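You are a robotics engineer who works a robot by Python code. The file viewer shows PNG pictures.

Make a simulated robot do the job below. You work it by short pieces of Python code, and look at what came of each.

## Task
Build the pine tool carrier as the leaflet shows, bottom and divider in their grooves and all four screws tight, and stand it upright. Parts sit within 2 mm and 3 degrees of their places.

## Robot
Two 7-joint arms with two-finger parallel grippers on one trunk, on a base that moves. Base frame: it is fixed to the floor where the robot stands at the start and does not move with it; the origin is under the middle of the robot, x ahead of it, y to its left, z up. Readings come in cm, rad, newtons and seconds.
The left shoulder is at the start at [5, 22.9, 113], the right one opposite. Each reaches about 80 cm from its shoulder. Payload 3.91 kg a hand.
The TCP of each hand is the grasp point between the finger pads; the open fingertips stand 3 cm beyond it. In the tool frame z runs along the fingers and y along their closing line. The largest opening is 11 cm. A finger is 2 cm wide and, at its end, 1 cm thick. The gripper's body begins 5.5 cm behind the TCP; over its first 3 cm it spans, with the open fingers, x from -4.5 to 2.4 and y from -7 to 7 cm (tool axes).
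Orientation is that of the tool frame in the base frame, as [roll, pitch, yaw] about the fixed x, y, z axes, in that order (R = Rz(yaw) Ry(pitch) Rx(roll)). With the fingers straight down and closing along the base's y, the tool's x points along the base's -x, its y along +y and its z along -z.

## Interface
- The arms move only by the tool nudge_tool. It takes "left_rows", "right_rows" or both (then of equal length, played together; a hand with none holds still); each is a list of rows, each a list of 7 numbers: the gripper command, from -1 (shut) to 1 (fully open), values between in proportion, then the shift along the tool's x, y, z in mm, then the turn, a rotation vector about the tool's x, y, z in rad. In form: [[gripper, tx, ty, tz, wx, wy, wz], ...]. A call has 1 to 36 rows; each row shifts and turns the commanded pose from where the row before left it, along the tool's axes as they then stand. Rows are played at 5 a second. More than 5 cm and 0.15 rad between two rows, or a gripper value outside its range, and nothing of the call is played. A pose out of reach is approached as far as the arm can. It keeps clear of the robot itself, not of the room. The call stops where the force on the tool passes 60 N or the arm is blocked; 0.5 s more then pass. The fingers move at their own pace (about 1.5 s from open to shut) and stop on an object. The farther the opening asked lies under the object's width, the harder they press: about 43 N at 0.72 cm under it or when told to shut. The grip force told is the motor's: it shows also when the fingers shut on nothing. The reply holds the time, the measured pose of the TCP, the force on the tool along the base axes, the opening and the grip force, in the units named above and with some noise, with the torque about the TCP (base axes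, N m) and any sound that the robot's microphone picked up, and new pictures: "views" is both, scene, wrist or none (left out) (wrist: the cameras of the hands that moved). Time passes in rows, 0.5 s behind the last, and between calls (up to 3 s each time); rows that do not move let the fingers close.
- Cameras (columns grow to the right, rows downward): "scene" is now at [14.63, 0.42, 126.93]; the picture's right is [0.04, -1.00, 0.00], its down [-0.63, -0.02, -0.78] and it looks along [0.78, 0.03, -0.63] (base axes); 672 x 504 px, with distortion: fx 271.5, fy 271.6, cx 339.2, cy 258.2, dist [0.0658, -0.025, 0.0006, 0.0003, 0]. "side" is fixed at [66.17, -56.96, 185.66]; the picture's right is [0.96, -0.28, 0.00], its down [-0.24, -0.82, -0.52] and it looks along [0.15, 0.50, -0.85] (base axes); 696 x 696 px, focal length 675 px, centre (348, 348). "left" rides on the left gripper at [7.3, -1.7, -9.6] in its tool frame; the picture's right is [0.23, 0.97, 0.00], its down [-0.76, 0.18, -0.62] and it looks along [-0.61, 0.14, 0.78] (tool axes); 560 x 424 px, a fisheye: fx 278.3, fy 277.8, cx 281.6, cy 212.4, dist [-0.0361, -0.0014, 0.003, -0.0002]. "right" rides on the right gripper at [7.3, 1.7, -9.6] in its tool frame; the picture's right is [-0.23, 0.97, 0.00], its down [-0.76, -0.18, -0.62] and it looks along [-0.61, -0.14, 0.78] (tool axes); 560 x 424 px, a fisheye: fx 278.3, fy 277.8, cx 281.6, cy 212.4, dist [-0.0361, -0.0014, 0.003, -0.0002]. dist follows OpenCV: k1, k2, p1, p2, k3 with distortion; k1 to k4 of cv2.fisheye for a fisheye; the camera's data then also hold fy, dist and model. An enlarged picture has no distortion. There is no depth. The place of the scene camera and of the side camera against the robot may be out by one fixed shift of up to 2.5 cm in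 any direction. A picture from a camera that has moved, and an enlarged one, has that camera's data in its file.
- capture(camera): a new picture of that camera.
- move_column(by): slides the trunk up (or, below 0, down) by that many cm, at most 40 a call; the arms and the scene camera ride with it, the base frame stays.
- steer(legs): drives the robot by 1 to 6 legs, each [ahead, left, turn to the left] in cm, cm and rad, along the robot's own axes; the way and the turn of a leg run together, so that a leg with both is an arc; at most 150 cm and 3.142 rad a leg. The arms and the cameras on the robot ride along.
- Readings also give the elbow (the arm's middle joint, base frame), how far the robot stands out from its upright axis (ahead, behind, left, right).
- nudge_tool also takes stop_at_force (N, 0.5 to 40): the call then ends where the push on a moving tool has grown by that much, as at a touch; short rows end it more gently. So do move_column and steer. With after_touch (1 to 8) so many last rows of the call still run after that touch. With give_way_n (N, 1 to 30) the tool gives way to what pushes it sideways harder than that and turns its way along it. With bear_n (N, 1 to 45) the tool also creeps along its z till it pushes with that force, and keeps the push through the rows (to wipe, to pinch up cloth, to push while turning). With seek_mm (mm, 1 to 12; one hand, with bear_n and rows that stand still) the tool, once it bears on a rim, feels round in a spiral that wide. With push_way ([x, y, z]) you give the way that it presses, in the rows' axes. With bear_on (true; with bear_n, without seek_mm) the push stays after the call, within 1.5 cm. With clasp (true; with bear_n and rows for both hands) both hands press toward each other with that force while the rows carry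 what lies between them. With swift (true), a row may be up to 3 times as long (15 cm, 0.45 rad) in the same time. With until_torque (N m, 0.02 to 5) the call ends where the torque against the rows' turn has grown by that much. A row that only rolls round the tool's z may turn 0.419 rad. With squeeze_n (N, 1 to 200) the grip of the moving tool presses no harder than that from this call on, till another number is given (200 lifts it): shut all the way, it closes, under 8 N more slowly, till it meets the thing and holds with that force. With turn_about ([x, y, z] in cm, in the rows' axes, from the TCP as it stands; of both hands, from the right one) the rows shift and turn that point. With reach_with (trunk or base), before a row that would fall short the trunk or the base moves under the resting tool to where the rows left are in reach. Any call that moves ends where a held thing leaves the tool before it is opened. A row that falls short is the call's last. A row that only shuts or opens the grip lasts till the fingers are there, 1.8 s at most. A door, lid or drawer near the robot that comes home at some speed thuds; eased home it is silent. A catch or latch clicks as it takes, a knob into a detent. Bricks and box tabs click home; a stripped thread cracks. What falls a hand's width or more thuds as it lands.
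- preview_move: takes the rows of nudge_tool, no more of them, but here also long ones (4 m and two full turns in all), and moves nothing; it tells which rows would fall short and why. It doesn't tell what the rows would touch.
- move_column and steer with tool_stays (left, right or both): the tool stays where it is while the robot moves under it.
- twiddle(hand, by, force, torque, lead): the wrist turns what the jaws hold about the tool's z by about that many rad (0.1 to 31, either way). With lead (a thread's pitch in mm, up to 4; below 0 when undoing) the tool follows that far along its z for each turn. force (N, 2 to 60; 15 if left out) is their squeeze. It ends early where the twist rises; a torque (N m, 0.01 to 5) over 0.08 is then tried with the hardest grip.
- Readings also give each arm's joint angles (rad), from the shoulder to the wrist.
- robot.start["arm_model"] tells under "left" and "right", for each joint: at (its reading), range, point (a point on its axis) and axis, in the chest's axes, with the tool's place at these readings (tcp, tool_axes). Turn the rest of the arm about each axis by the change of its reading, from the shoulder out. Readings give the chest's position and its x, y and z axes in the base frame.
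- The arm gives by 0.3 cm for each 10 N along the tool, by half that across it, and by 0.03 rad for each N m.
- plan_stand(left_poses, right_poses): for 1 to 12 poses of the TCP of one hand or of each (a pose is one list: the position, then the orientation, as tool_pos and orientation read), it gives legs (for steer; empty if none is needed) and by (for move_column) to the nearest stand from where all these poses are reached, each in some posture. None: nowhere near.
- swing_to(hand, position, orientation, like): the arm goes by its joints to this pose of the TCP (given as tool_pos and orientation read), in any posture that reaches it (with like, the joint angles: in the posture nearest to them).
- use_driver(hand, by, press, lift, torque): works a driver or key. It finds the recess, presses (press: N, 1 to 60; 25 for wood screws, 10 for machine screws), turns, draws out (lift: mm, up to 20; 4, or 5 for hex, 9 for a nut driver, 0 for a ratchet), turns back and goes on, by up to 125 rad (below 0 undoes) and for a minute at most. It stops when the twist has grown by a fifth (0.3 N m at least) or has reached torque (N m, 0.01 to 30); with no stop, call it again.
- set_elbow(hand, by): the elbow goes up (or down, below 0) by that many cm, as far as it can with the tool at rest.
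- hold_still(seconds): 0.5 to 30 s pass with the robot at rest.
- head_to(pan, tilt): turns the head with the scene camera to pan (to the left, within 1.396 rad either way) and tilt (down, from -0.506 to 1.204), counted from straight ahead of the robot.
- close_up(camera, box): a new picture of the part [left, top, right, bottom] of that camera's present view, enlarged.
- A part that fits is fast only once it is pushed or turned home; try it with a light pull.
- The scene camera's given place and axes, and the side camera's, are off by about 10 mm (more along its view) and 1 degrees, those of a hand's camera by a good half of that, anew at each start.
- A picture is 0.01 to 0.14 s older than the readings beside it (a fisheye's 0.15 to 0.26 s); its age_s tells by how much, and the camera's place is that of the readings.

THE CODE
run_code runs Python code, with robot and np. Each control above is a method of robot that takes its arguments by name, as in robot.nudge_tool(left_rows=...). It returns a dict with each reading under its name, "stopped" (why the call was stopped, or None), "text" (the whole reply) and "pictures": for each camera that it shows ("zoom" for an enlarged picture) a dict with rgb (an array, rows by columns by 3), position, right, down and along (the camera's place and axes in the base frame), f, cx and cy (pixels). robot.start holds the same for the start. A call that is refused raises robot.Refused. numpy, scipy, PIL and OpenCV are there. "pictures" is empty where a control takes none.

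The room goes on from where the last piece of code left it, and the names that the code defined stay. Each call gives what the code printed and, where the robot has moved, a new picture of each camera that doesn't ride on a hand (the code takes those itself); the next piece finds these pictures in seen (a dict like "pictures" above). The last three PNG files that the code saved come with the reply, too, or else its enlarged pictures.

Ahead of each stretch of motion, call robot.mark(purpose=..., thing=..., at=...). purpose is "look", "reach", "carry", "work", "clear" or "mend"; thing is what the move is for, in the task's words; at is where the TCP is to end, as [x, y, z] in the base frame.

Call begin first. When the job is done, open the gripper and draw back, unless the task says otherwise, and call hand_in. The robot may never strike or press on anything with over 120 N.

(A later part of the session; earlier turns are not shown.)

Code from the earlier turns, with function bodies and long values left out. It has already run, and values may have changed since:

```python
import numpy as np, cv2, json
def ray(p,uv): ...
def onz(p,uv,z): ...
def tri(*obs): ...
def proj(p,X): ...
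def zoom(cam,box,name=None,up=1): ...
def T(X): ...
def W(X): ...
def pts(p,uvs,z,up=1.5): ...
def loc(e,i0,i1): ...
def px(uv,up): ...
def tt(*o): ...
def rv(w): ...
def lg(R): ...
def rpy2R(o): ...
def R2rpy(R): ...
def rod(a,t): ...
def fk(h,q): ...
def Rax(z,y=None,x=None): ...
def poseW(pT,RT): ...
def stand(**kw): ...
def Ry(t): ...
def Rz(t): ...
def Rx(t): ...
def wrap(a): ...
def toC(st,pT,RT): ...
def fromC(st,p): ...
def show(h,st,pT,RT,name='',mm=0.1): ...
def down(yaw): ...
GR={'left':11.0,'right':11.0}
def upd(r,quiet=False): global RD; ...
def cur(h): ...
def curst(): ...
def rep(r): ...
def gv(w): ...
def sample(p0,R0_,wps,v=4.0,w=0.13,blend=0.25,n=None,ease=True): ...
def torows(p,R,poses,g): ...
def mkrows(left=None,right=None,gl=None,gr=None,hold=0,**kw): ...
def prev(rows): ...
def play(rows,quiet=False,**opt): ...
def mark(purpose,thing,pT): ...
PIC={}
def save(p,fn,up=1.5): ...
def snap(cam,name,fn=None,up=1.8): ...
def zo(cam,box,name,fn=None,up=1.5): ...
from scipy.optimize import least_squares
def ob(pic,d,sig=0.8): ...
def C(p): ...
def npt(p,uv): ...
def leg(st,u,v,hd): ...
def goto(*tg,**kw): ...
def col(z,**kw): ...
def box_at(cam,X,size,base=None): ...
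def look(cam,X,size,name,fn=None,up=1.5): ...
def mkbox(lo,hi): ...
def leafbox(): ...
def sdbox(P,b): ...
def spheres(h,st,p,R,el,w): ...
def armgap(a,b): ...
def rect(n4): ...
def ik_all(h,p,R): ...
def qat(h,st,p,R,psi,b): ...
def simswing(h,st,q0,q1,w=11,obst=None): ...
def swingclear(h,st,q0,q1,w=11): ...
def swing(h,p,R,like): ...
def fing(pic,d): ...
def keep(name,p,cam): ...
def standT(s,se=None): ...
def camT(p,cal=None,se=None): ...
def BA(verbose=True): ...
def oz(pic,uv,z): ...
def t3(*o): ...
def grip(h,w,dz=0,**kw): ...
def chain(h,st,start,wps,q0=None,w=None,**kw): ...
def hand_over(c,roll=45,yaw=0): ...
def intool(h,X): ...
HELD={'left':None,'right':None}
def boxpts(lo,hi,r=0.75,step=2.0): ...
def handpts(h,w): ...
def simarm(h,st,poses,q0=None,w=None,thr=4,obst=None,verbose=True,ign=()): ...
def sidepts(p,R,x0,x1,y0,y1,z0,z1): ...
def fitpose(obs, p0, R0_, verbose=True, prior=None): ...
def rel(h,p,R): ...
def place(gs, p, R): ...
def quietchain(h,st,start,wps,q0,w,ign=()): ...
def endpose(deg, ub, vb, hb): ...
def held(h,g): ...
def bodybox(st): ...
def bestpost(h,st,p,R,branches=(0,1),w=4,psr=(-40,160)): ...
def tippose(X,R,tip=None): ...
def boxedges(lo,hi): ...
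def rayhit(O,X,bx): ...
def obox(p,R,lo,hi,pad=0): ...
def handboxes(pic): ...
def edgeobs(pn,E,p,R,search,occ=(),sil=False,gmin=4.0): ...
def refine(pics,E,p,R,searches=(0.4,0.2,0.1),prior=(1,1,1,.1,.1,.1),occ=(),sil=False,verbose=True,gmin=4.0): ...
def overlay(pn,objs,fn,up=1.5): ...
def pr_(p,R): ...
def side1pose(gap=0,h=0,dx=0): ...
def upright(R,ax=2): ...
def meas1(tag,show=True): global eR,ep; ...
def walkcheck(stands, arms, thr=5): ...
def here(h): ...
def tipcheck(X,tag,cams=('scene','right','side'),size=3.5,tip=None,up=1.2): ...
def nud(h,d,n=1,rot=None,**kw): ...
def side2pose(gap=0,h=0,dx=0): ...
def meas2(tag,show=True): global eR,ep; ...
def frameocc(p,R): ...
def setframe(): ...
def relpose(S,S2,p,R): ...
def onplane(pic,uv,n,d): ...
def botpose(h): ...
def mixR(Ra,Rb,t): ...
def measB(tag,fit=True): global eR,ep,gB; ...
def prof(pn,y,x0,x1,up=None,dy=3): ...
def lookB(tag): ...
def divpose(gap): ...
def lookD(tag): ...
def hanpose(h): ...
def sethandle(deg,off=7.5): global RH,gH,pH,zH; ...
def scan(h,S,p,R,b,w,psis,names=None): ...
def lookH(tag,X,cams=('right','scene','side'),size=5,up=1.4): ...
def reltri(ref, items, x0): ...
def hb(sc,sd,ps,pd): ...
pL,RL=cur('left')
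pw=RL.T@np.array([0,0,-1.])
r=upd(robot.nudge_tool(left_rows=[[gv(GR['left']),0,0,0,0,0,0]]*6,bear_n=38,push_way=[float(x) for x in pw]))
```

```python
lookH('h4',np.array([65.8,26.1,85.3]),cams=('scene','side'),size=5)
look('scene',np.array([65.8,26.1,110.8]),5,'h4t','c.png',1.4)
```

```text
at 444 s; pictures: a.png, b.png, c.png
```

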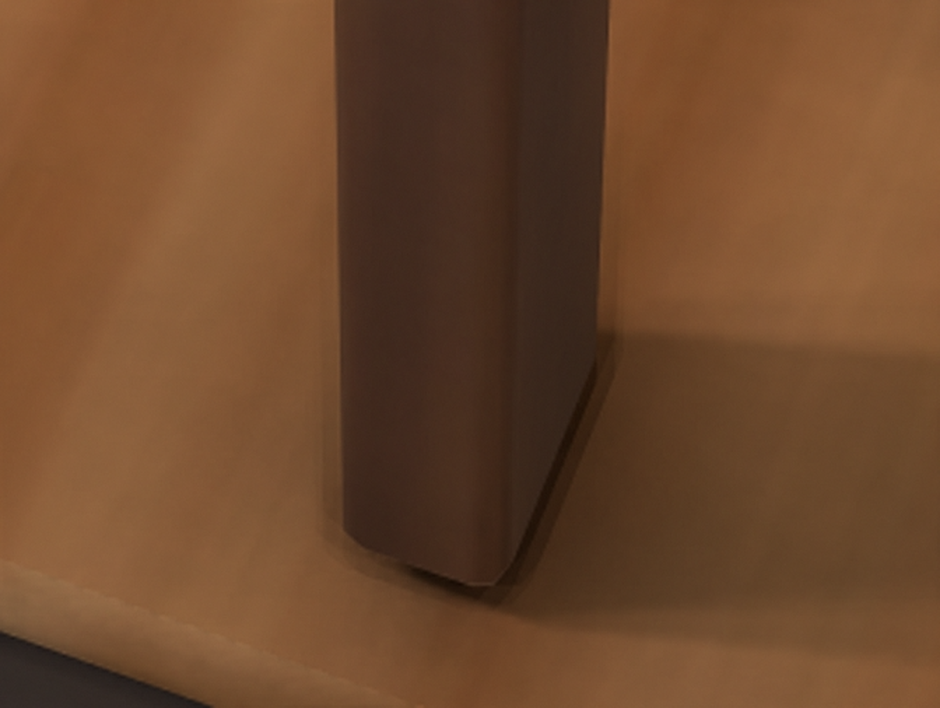

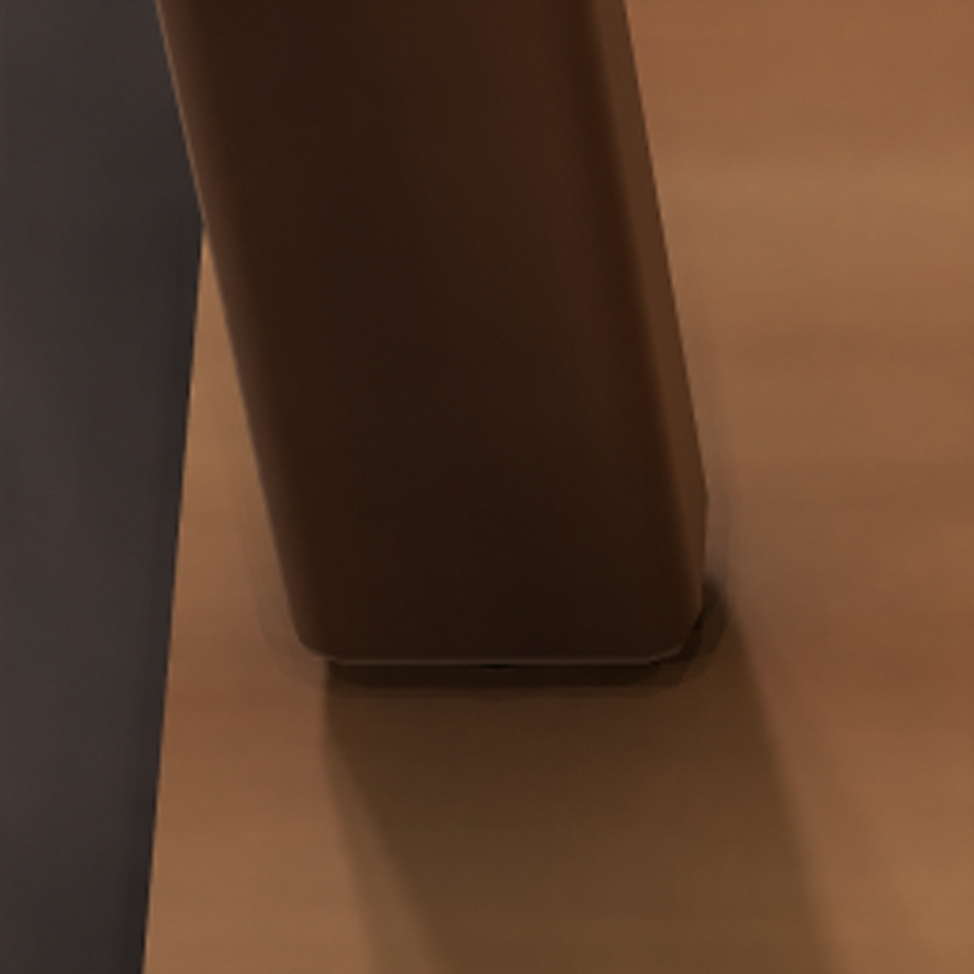

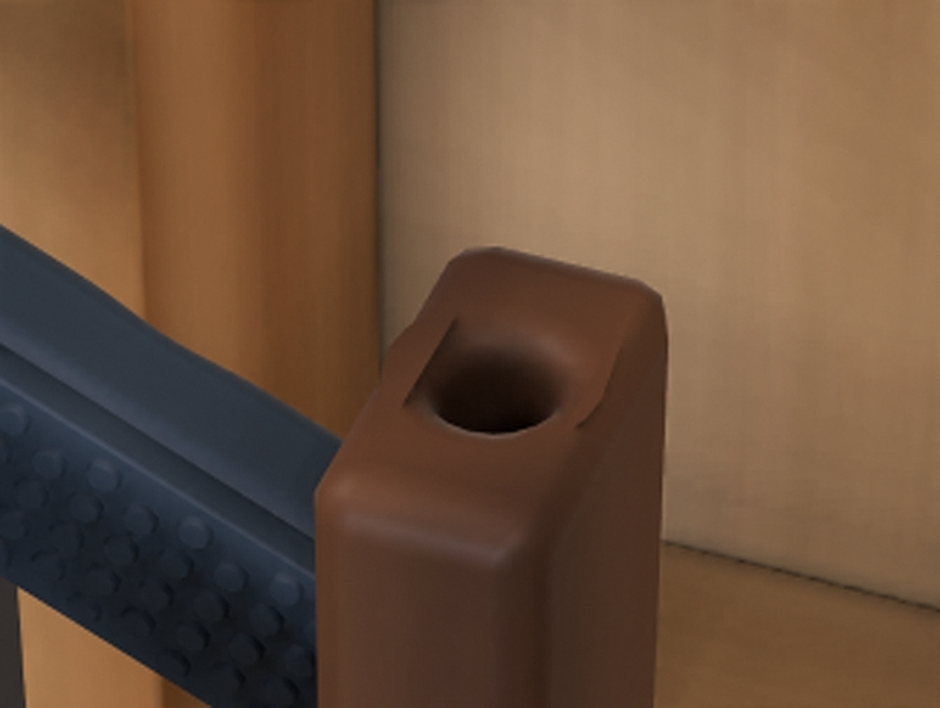

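```python
look('side',np.array([65.8,26.1,110.5]),4,'k_h_side','a.png',1.2)
look('side',np.array([76,19.3,110.5]),4,'k_1_side','b.png',1.2)
look('side',np.array([76,32.8,110.5]),4,'k_2_side','c.png',1.2)
```

```text
at 444 s; pictures: a.png, b.png, c.png
```

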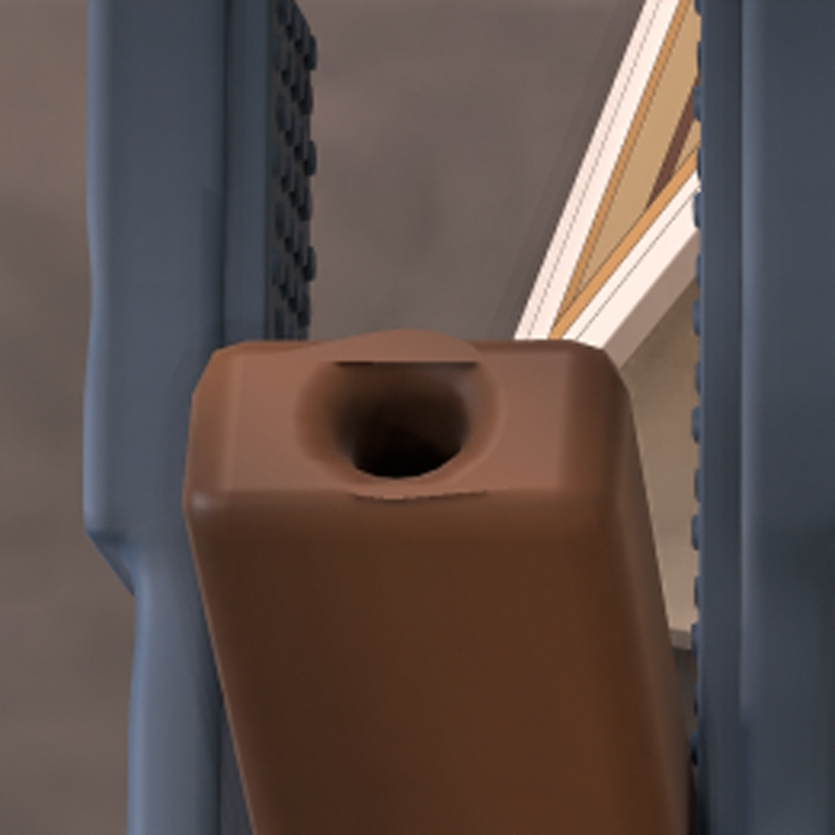

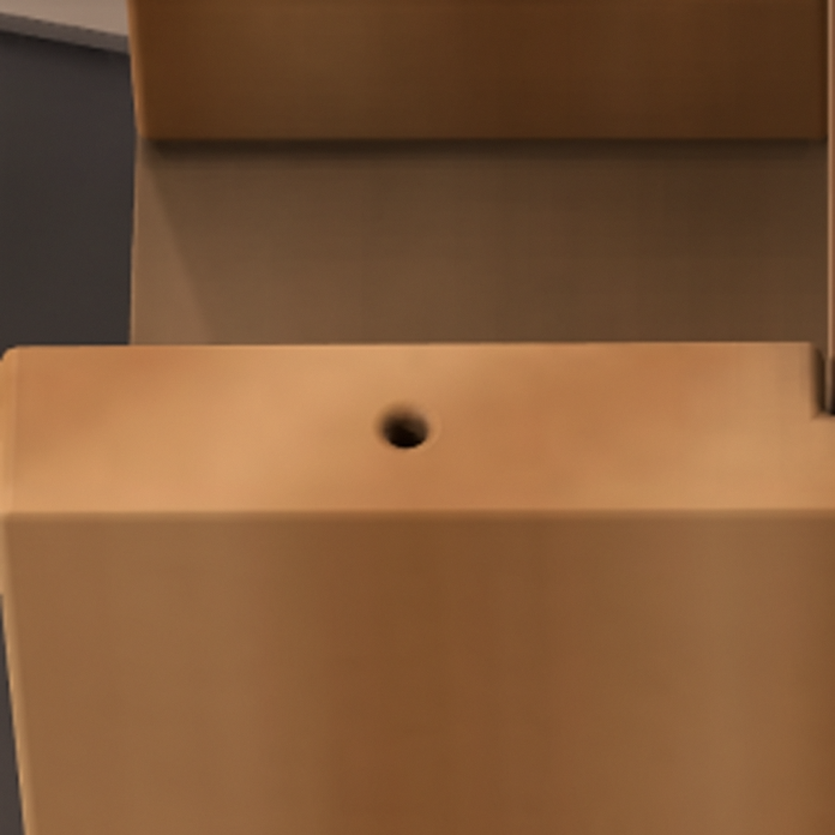

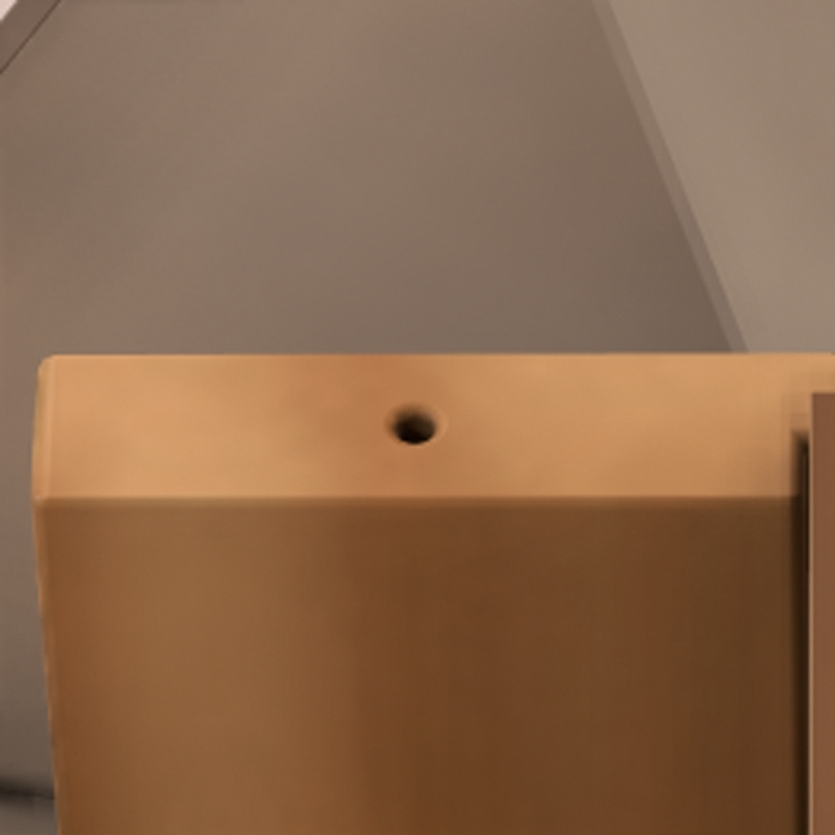

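```python
look('scene',np.array([65.8,26.1,110.5]),4,'k_h_sc','a.png',1.2)
look('scene',np.array([76,19.3,110.5]),4,'k_1_sc','b.png',1.2)
look('scene',np.array([76,32.8,110.5]),4,'k_2_sc','c.png',1.2)
```

```text
at 444 s; pictures: a.png, b.png, c.png
```

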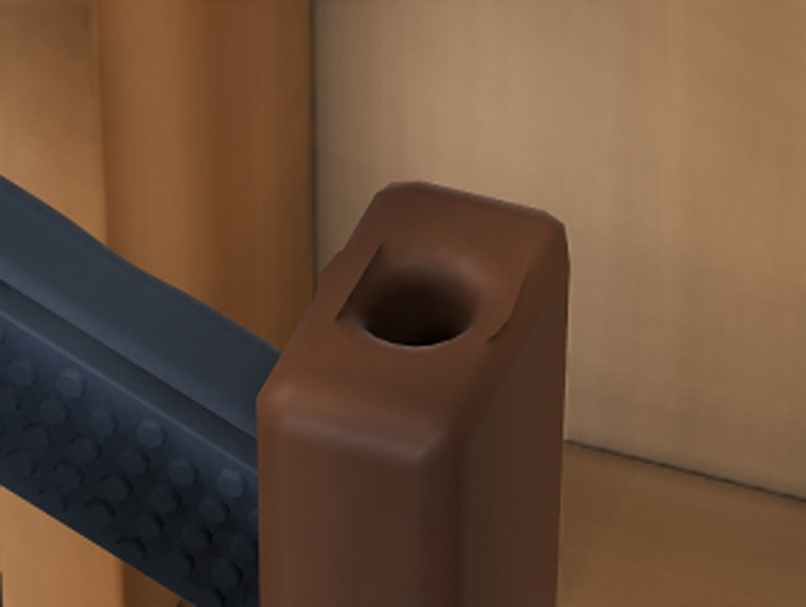

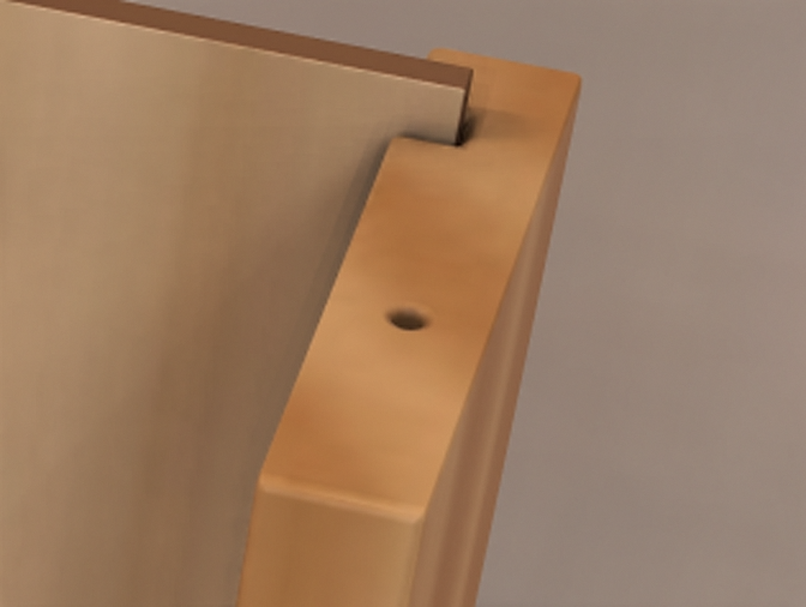

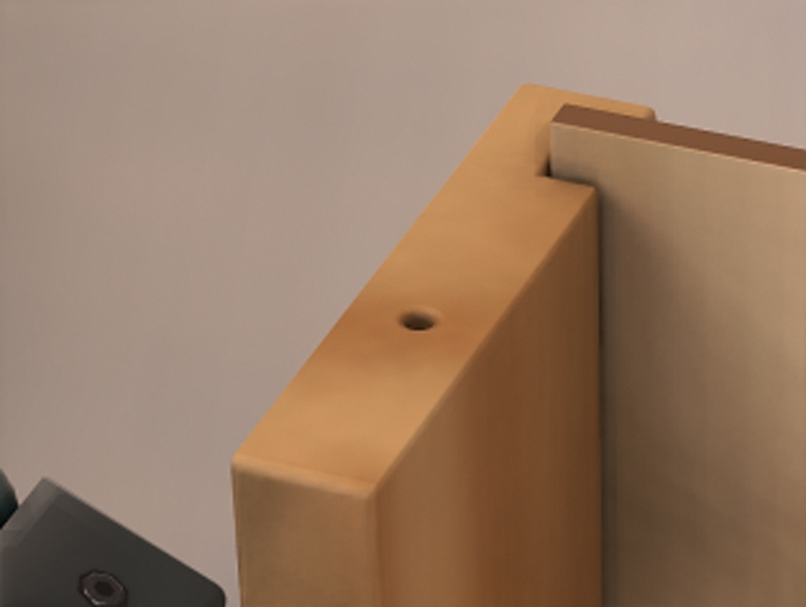

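```python
XH=t3(('k_h_side',(400,416)),('k_h_sc',(418,298)));X1=t3(('k_1_side',(404,426)),('k_1_sc',(408,317)));X2=t3(('k_2_side',(414,424)),('k_2_sc',(418,319)))
print(XH,X1,X2)
```

```text
(array([ 65.68,  25.91, 110.75]), [0.04, 0.04]) (array([ 75.91,  19.26, 110.45]), [0.04, 0.04]) (array([ 75.95,  32.72, 110.44]), [0.03, 0.03])
at 444 s; pictures: none, as the robot has not moved
```

```python
pL,RL=cur('left');pw=RL.T@np.array([0,0,-1.])
r=upd(robot.nudge_tool(left_rows=[[gv(GR['left']),0,0,0,0,0,0]]*7,bear_n=45,push_way=[float(x) for x in pw]))
print(r.get('left_mean force'))
```

```text
t 445.4 stopped: None | stand [ 23.1   9.4  15.4 125.8]
 L p[ 65.76  28.52 103.93] z[0.002, -0.901, -0.434] x[-0.01, -0.434, 0.901] w3.16 g42.9 F[-2.62  1.85 33.2 ] M[-0.75  0.45 -0.06]
    q[ 1.15  0.74 -1.37  1.49  2.4  -1.1   1.66] el[ 39.  58. 116.]
 R p[ 88.66 -20.99  88.54] z[0.006, 0.005, -1.0] x[-0.002, 1.0, 0.005] w0.62 g42.6 F[-0.02  1.14 -0.1 ] M[-0.01 -0.    0.04]
    q[ 1.26  0.78 -1.67  0.73 -1.47  1.19 -1.36] el[ 61. -25. 118.]
  > left joints allow a turn about the tool's z of: [4.887, -1.571]
[-1.68, 1.88, 32.31]
at 445 s; pictures: scene, side
```

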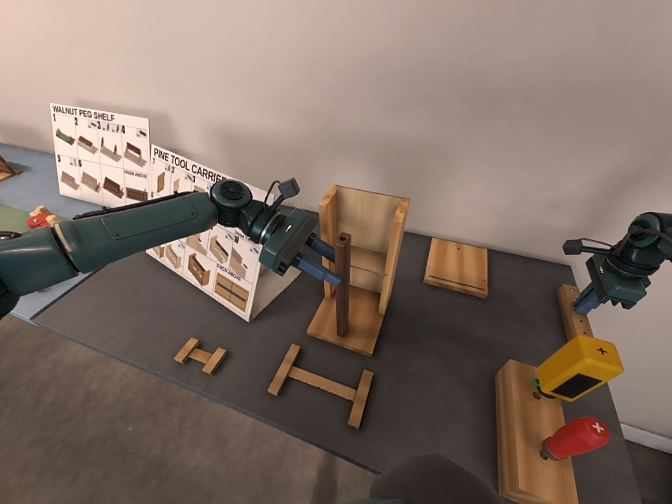

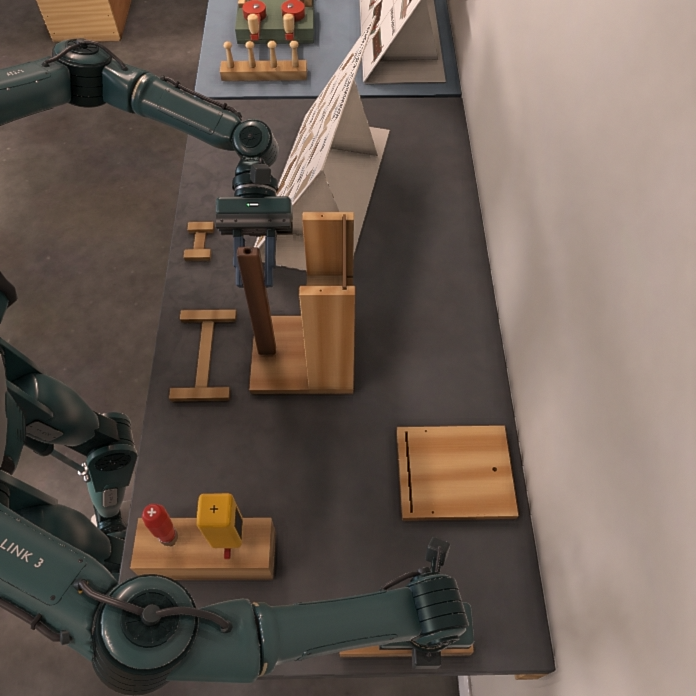

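```python
look('side',np.array([65.8,26.1,110.5]),4,'k_h_side2','a.png',1.2)
look('scene',np.array([65.8,26.1,110.5]),4,'k_h_sc2','b.png',1.2)
look('side',np.array([65.8,26.1,85.3]),5,'h5side','c.png',1.4)
```

```text
at 445 s; pictures: a.png, b.png, c.png
```

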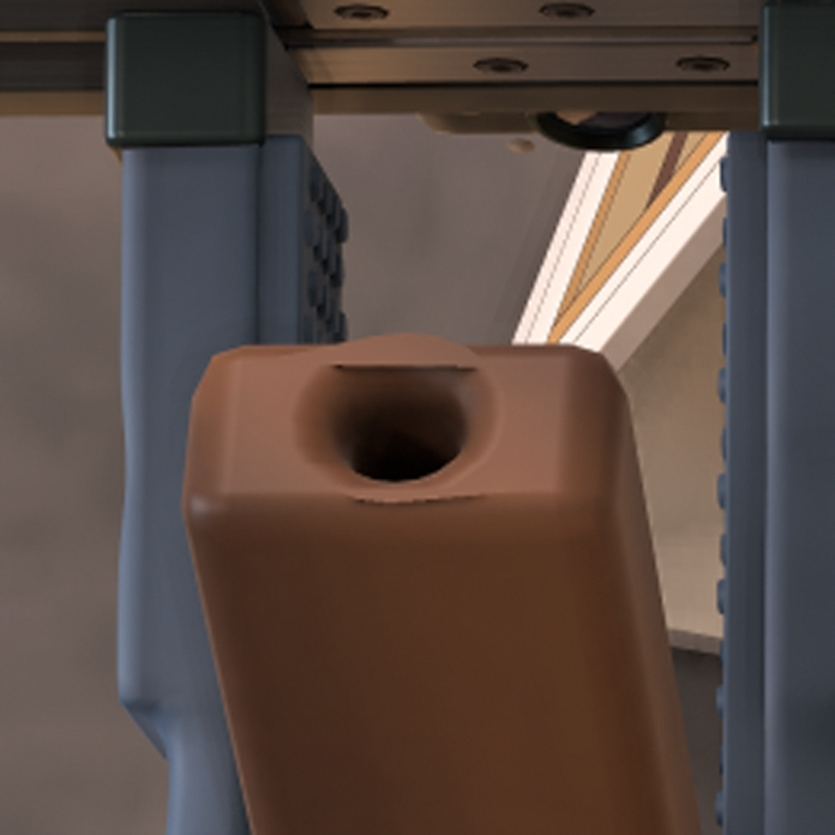

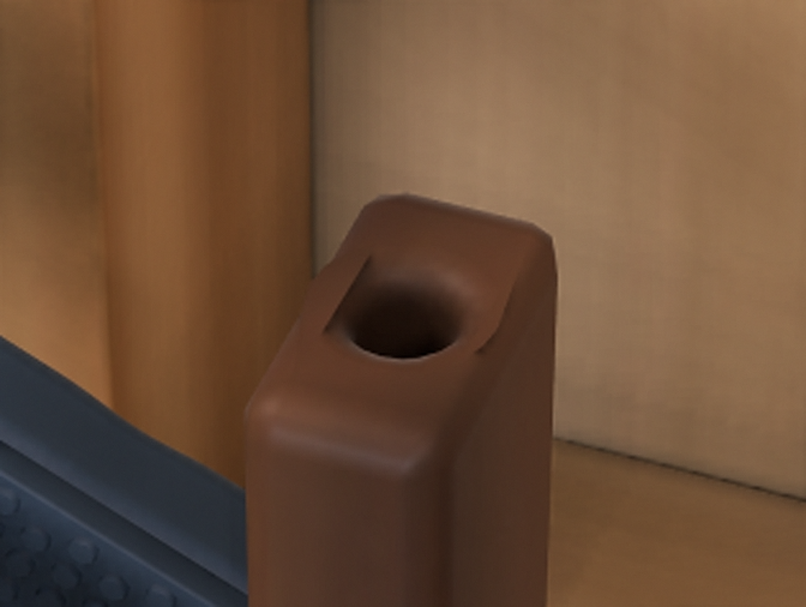

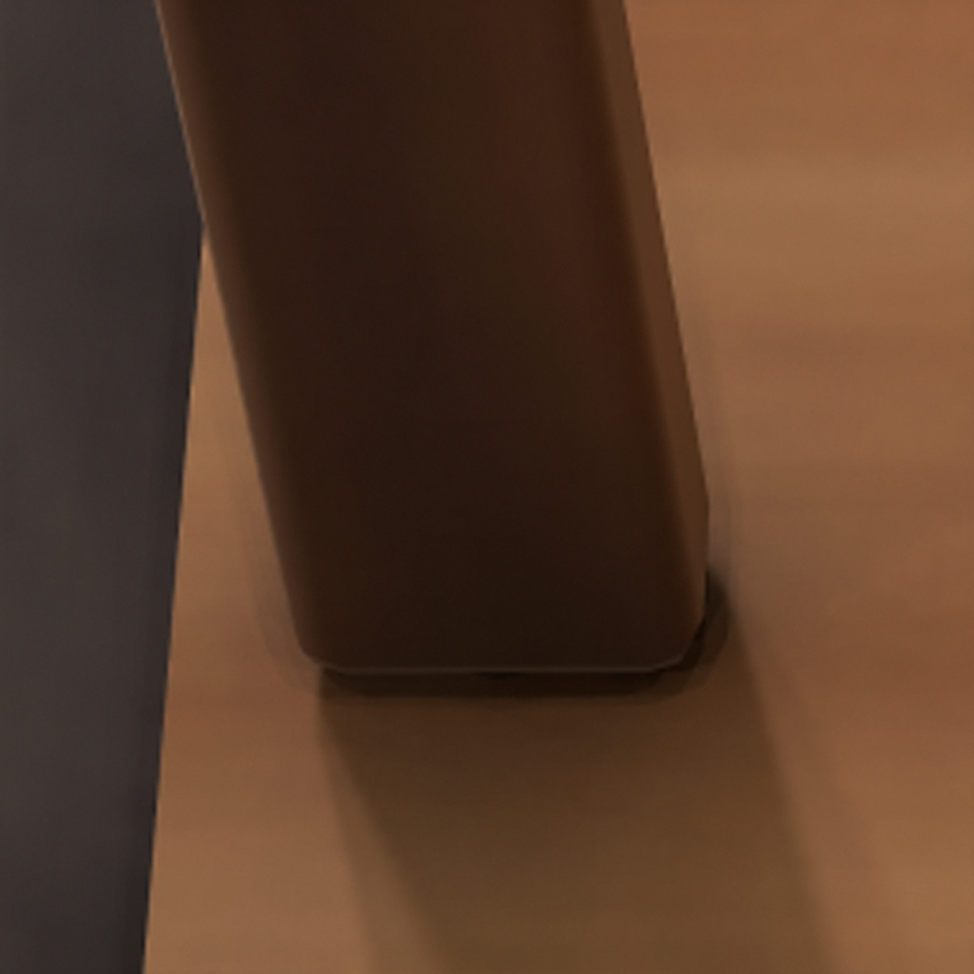

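```python
pL,RL=cur('left');t=RL.T@np.array([0,0,7.0])
mark('work','handle',np.array([65.72,27.9,112.7]))
r=upd(robot.nudge_tool(left_rows=[[-1,*[float(x) for x in t],0,0,0],[gv(4.6),0,0,0,0,0,0]]));GR['left']=4.6
HELD['left']=None
pL,RL=cur('left')
c_=RL@np.array([-0.5,0,2.5]);tg=np.array([65.7,25.95,110.65+0.5+0.9])-c_
print(pL,tg)
rows,poses=mkrows(left=[(np.array([tg[0],tg[1]+0.3,tg[2]-2]),RL,3.0),(tg,RL,2.0)],gl=4.6)
rows['left_rows'].append([gv(0.9),0,0,0,0,0,0])
r=play(rows)
```

```text
t 446.3 stopped: None | stand [ 23.5   9.5  15.4 125.9]
 L p[ 65.71  28.6  102.88] z[-0.004, -0.886, -0.464] x[-0.007, -0.464, 0.886] w4.66 g0.1 F[-0.1  -0.03 -0.2 ] M[ 0.03 -0.01 -0.01]
    q[ 1.15  0.74 -1.39  1.5   2.36 -1.08  1.68] el[ 39.  58. 116.]
 R p[ 88.81 -20.9   88.39] z[0.004, 0.005, -1.0] x[-0.002, 1.0, 0.005] w0.62 g42.8 F[ 0.48  0.14 -0.1 ] M[0.01 0.01 0.04]
    q[ 1.26  0.78 -1.67  0.73 -1.47  1.19 -1.36] el[ 61. -25. 118.]
  > left joints allow a turn about the tool's z of: [4.887, -1.571]
[ 65.71  28.6  102.88] [ 65.71  27.93 113.65]
t 448.9 stopped: None | stand [ 23.5   9.6  15.4 125.6]
 L p[ 65.78  27.88 113.6 ] z[-0.004, -0.885, -0.466] x[-0.007, -0.466, 0.885] w0.87 g0.1 F[-0.33 -0.3   0.2 ] M[-0.02  0.01  0.01]
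    q[ 1.35  0.77 -1.35  1.6   2.4  -1.13  1.9 ] el[ 39.  59. 121.]
 R p[ 88.79 -20.89  88.35] z[0.004, 0.005, -1.0] x[-0.002, 1.0, 0.005] w0.62 g43.4 F[ 0.07 -0.6   0.4 ] M[-0.02 -0.02 -0.01]
    q[ 1.26  0.78 -1.68  0.74 -1.47  1.19 -1.36] el[ 61. -25. 118.]
  > left joints allow a turn about the tool's z of: [5.061, -1.396]
at 449 s; pictures: scene, side
```

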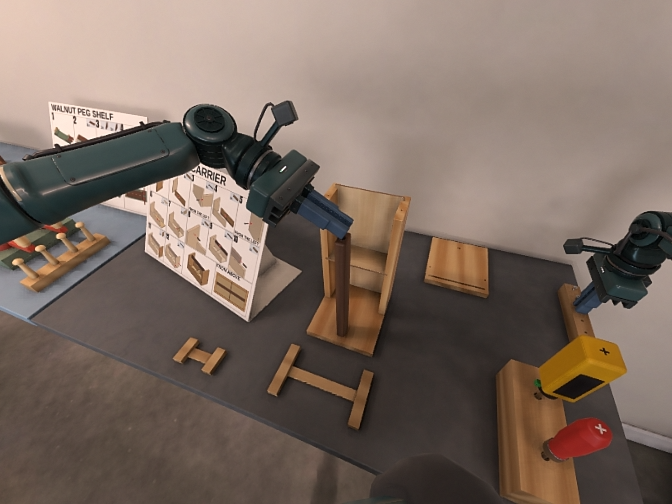

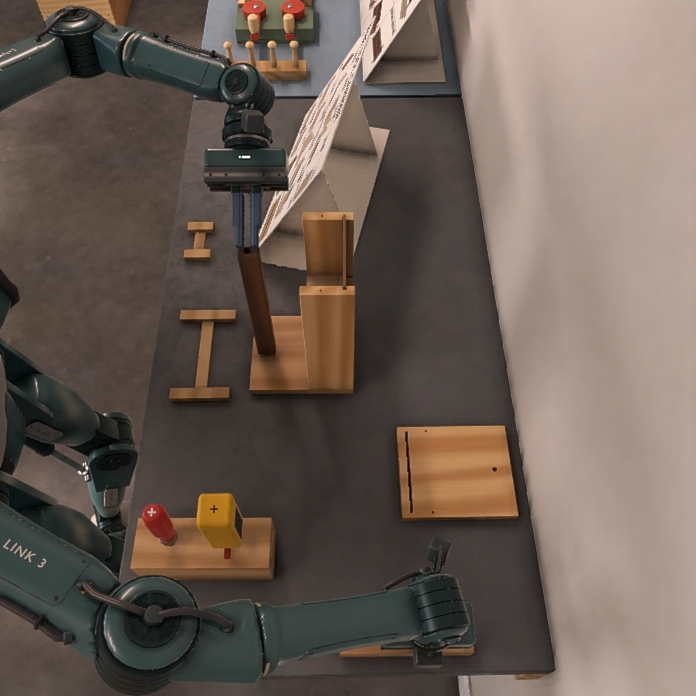

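```python
lookH('h6',np.array([65.7,26.1,111]),cams=('scene','side','left'),size=5,up=1.2)
```

```text
at 449 s; pictures: a.png, b.png, c.png
```

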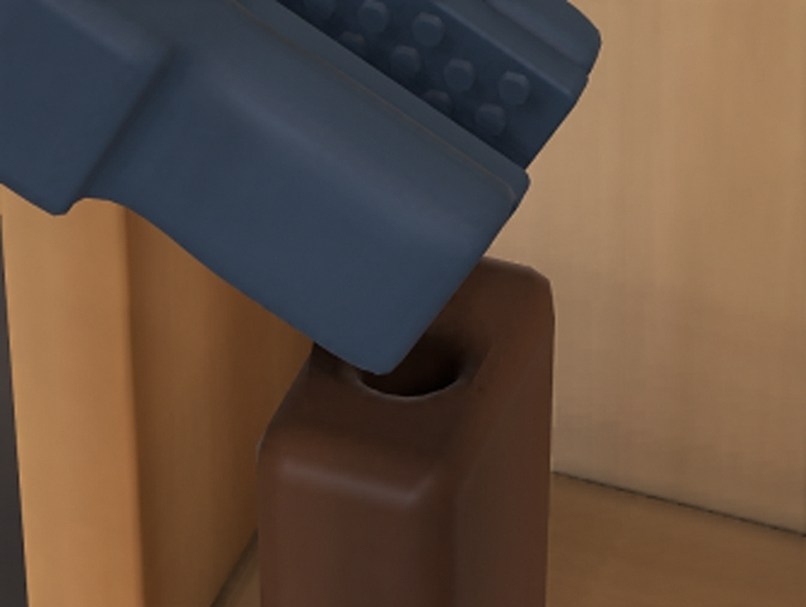

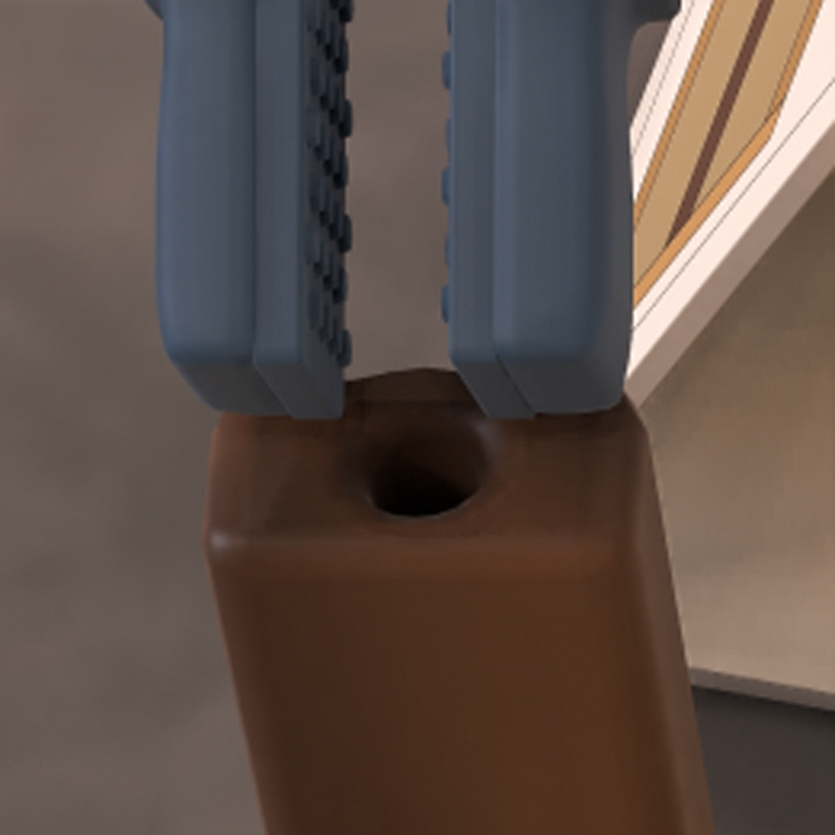

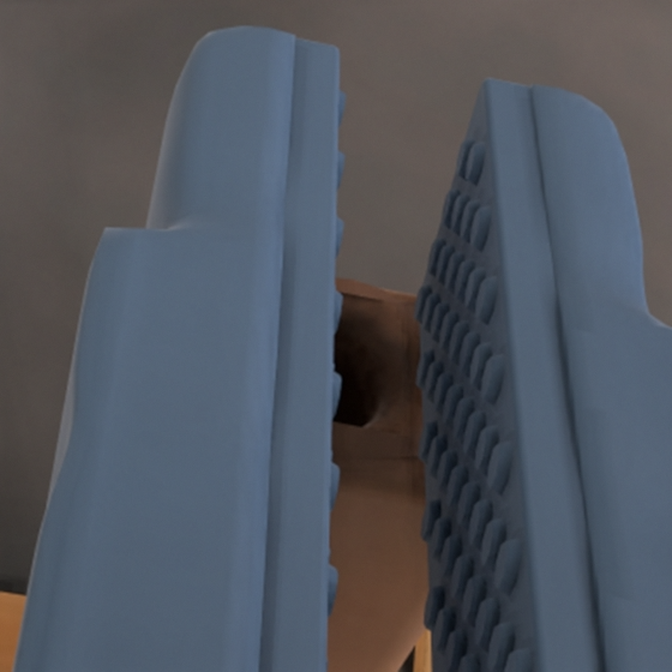

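```python
pL,RL=cur('left');pw=RL.T@np.array([0,0,-1.]);pL0=pL.copy()
r=upd(robot.nudge_tool(left_rows=[[gv(0.9),0,0,0,0,0,0]]*12,bear_n=45,push_way=[float(x) for x in pw]))
print(r.get('left_mean force'))
```

```text
t 451.5 stopped: None | stand [ 23.2   9.6  15.4 125.7]
 L p[ 65.77  27.93 112.64] z[0.008, -0.908, -0.419] x[-0.022, -0.419, 0.908] w0.87 g0.0 F[-0.62  0.34 45.5 ] M[-1.    0.2  -0.02]
    q[ 1.28  0.77 -1.32  1.58  2.43 -1.12  1.83] el[ 39.  58. 120.]
 R p[ 88.68 -21.01  88.62] z[0.008, 0.009, -1.0] x[-0.002, 1.0, 0.009] w0.62 g43.0 F[ 0.26 -0.55 -0.1 ] M[-0.02  0.02 -0.01]
    q[ 1.26  0.78 -1.68  0.73 -1.47  1.19 -1.36] el[ 61. -25. 118.]
  > left joints allow a turn about the tool's z of: [5.061, -1.396]
[-0.41, 0.63, 30.49]
at 452 s; pictures: scene, side
```

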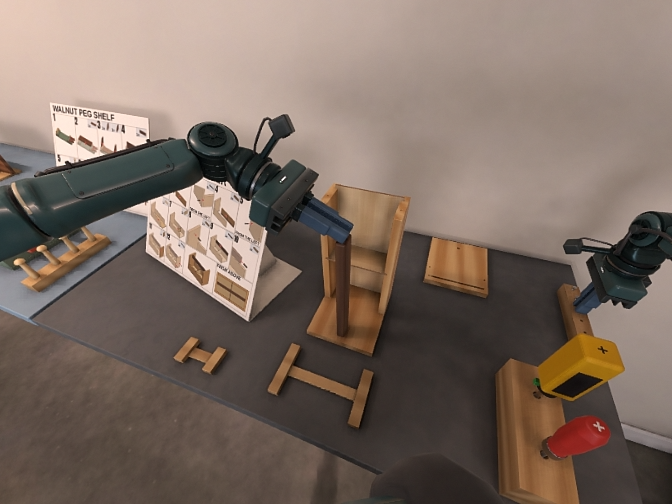

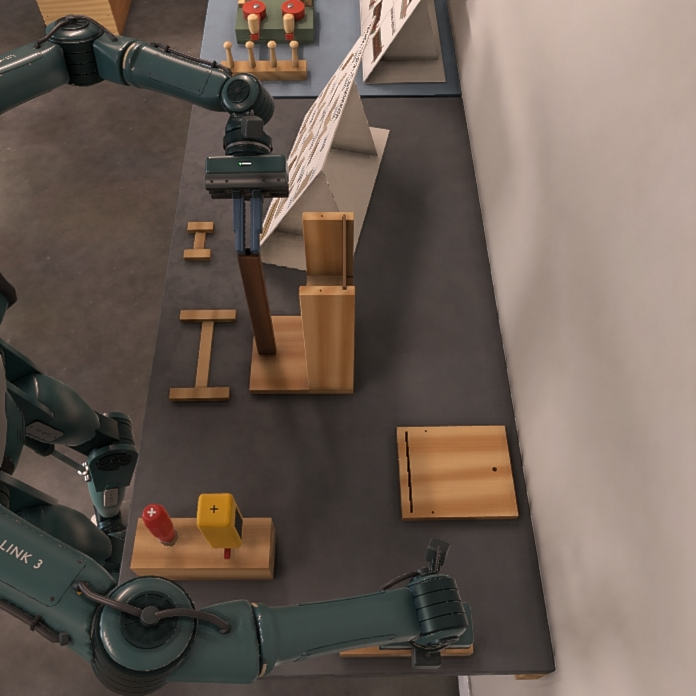

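```python
look('side',np.array([65.7,26.1,111]),5,'h7t','a.png',1.2)
look('scene',np.array([65.8,26.1,85.3]),5,'h7scene','b.png',1.4)
look('side',np.array([65.8,26.1,85.3]),5,'h7side','c.png',1.4)
```

```text
at 452 s; pictures: a.png, b.png, c.png
```

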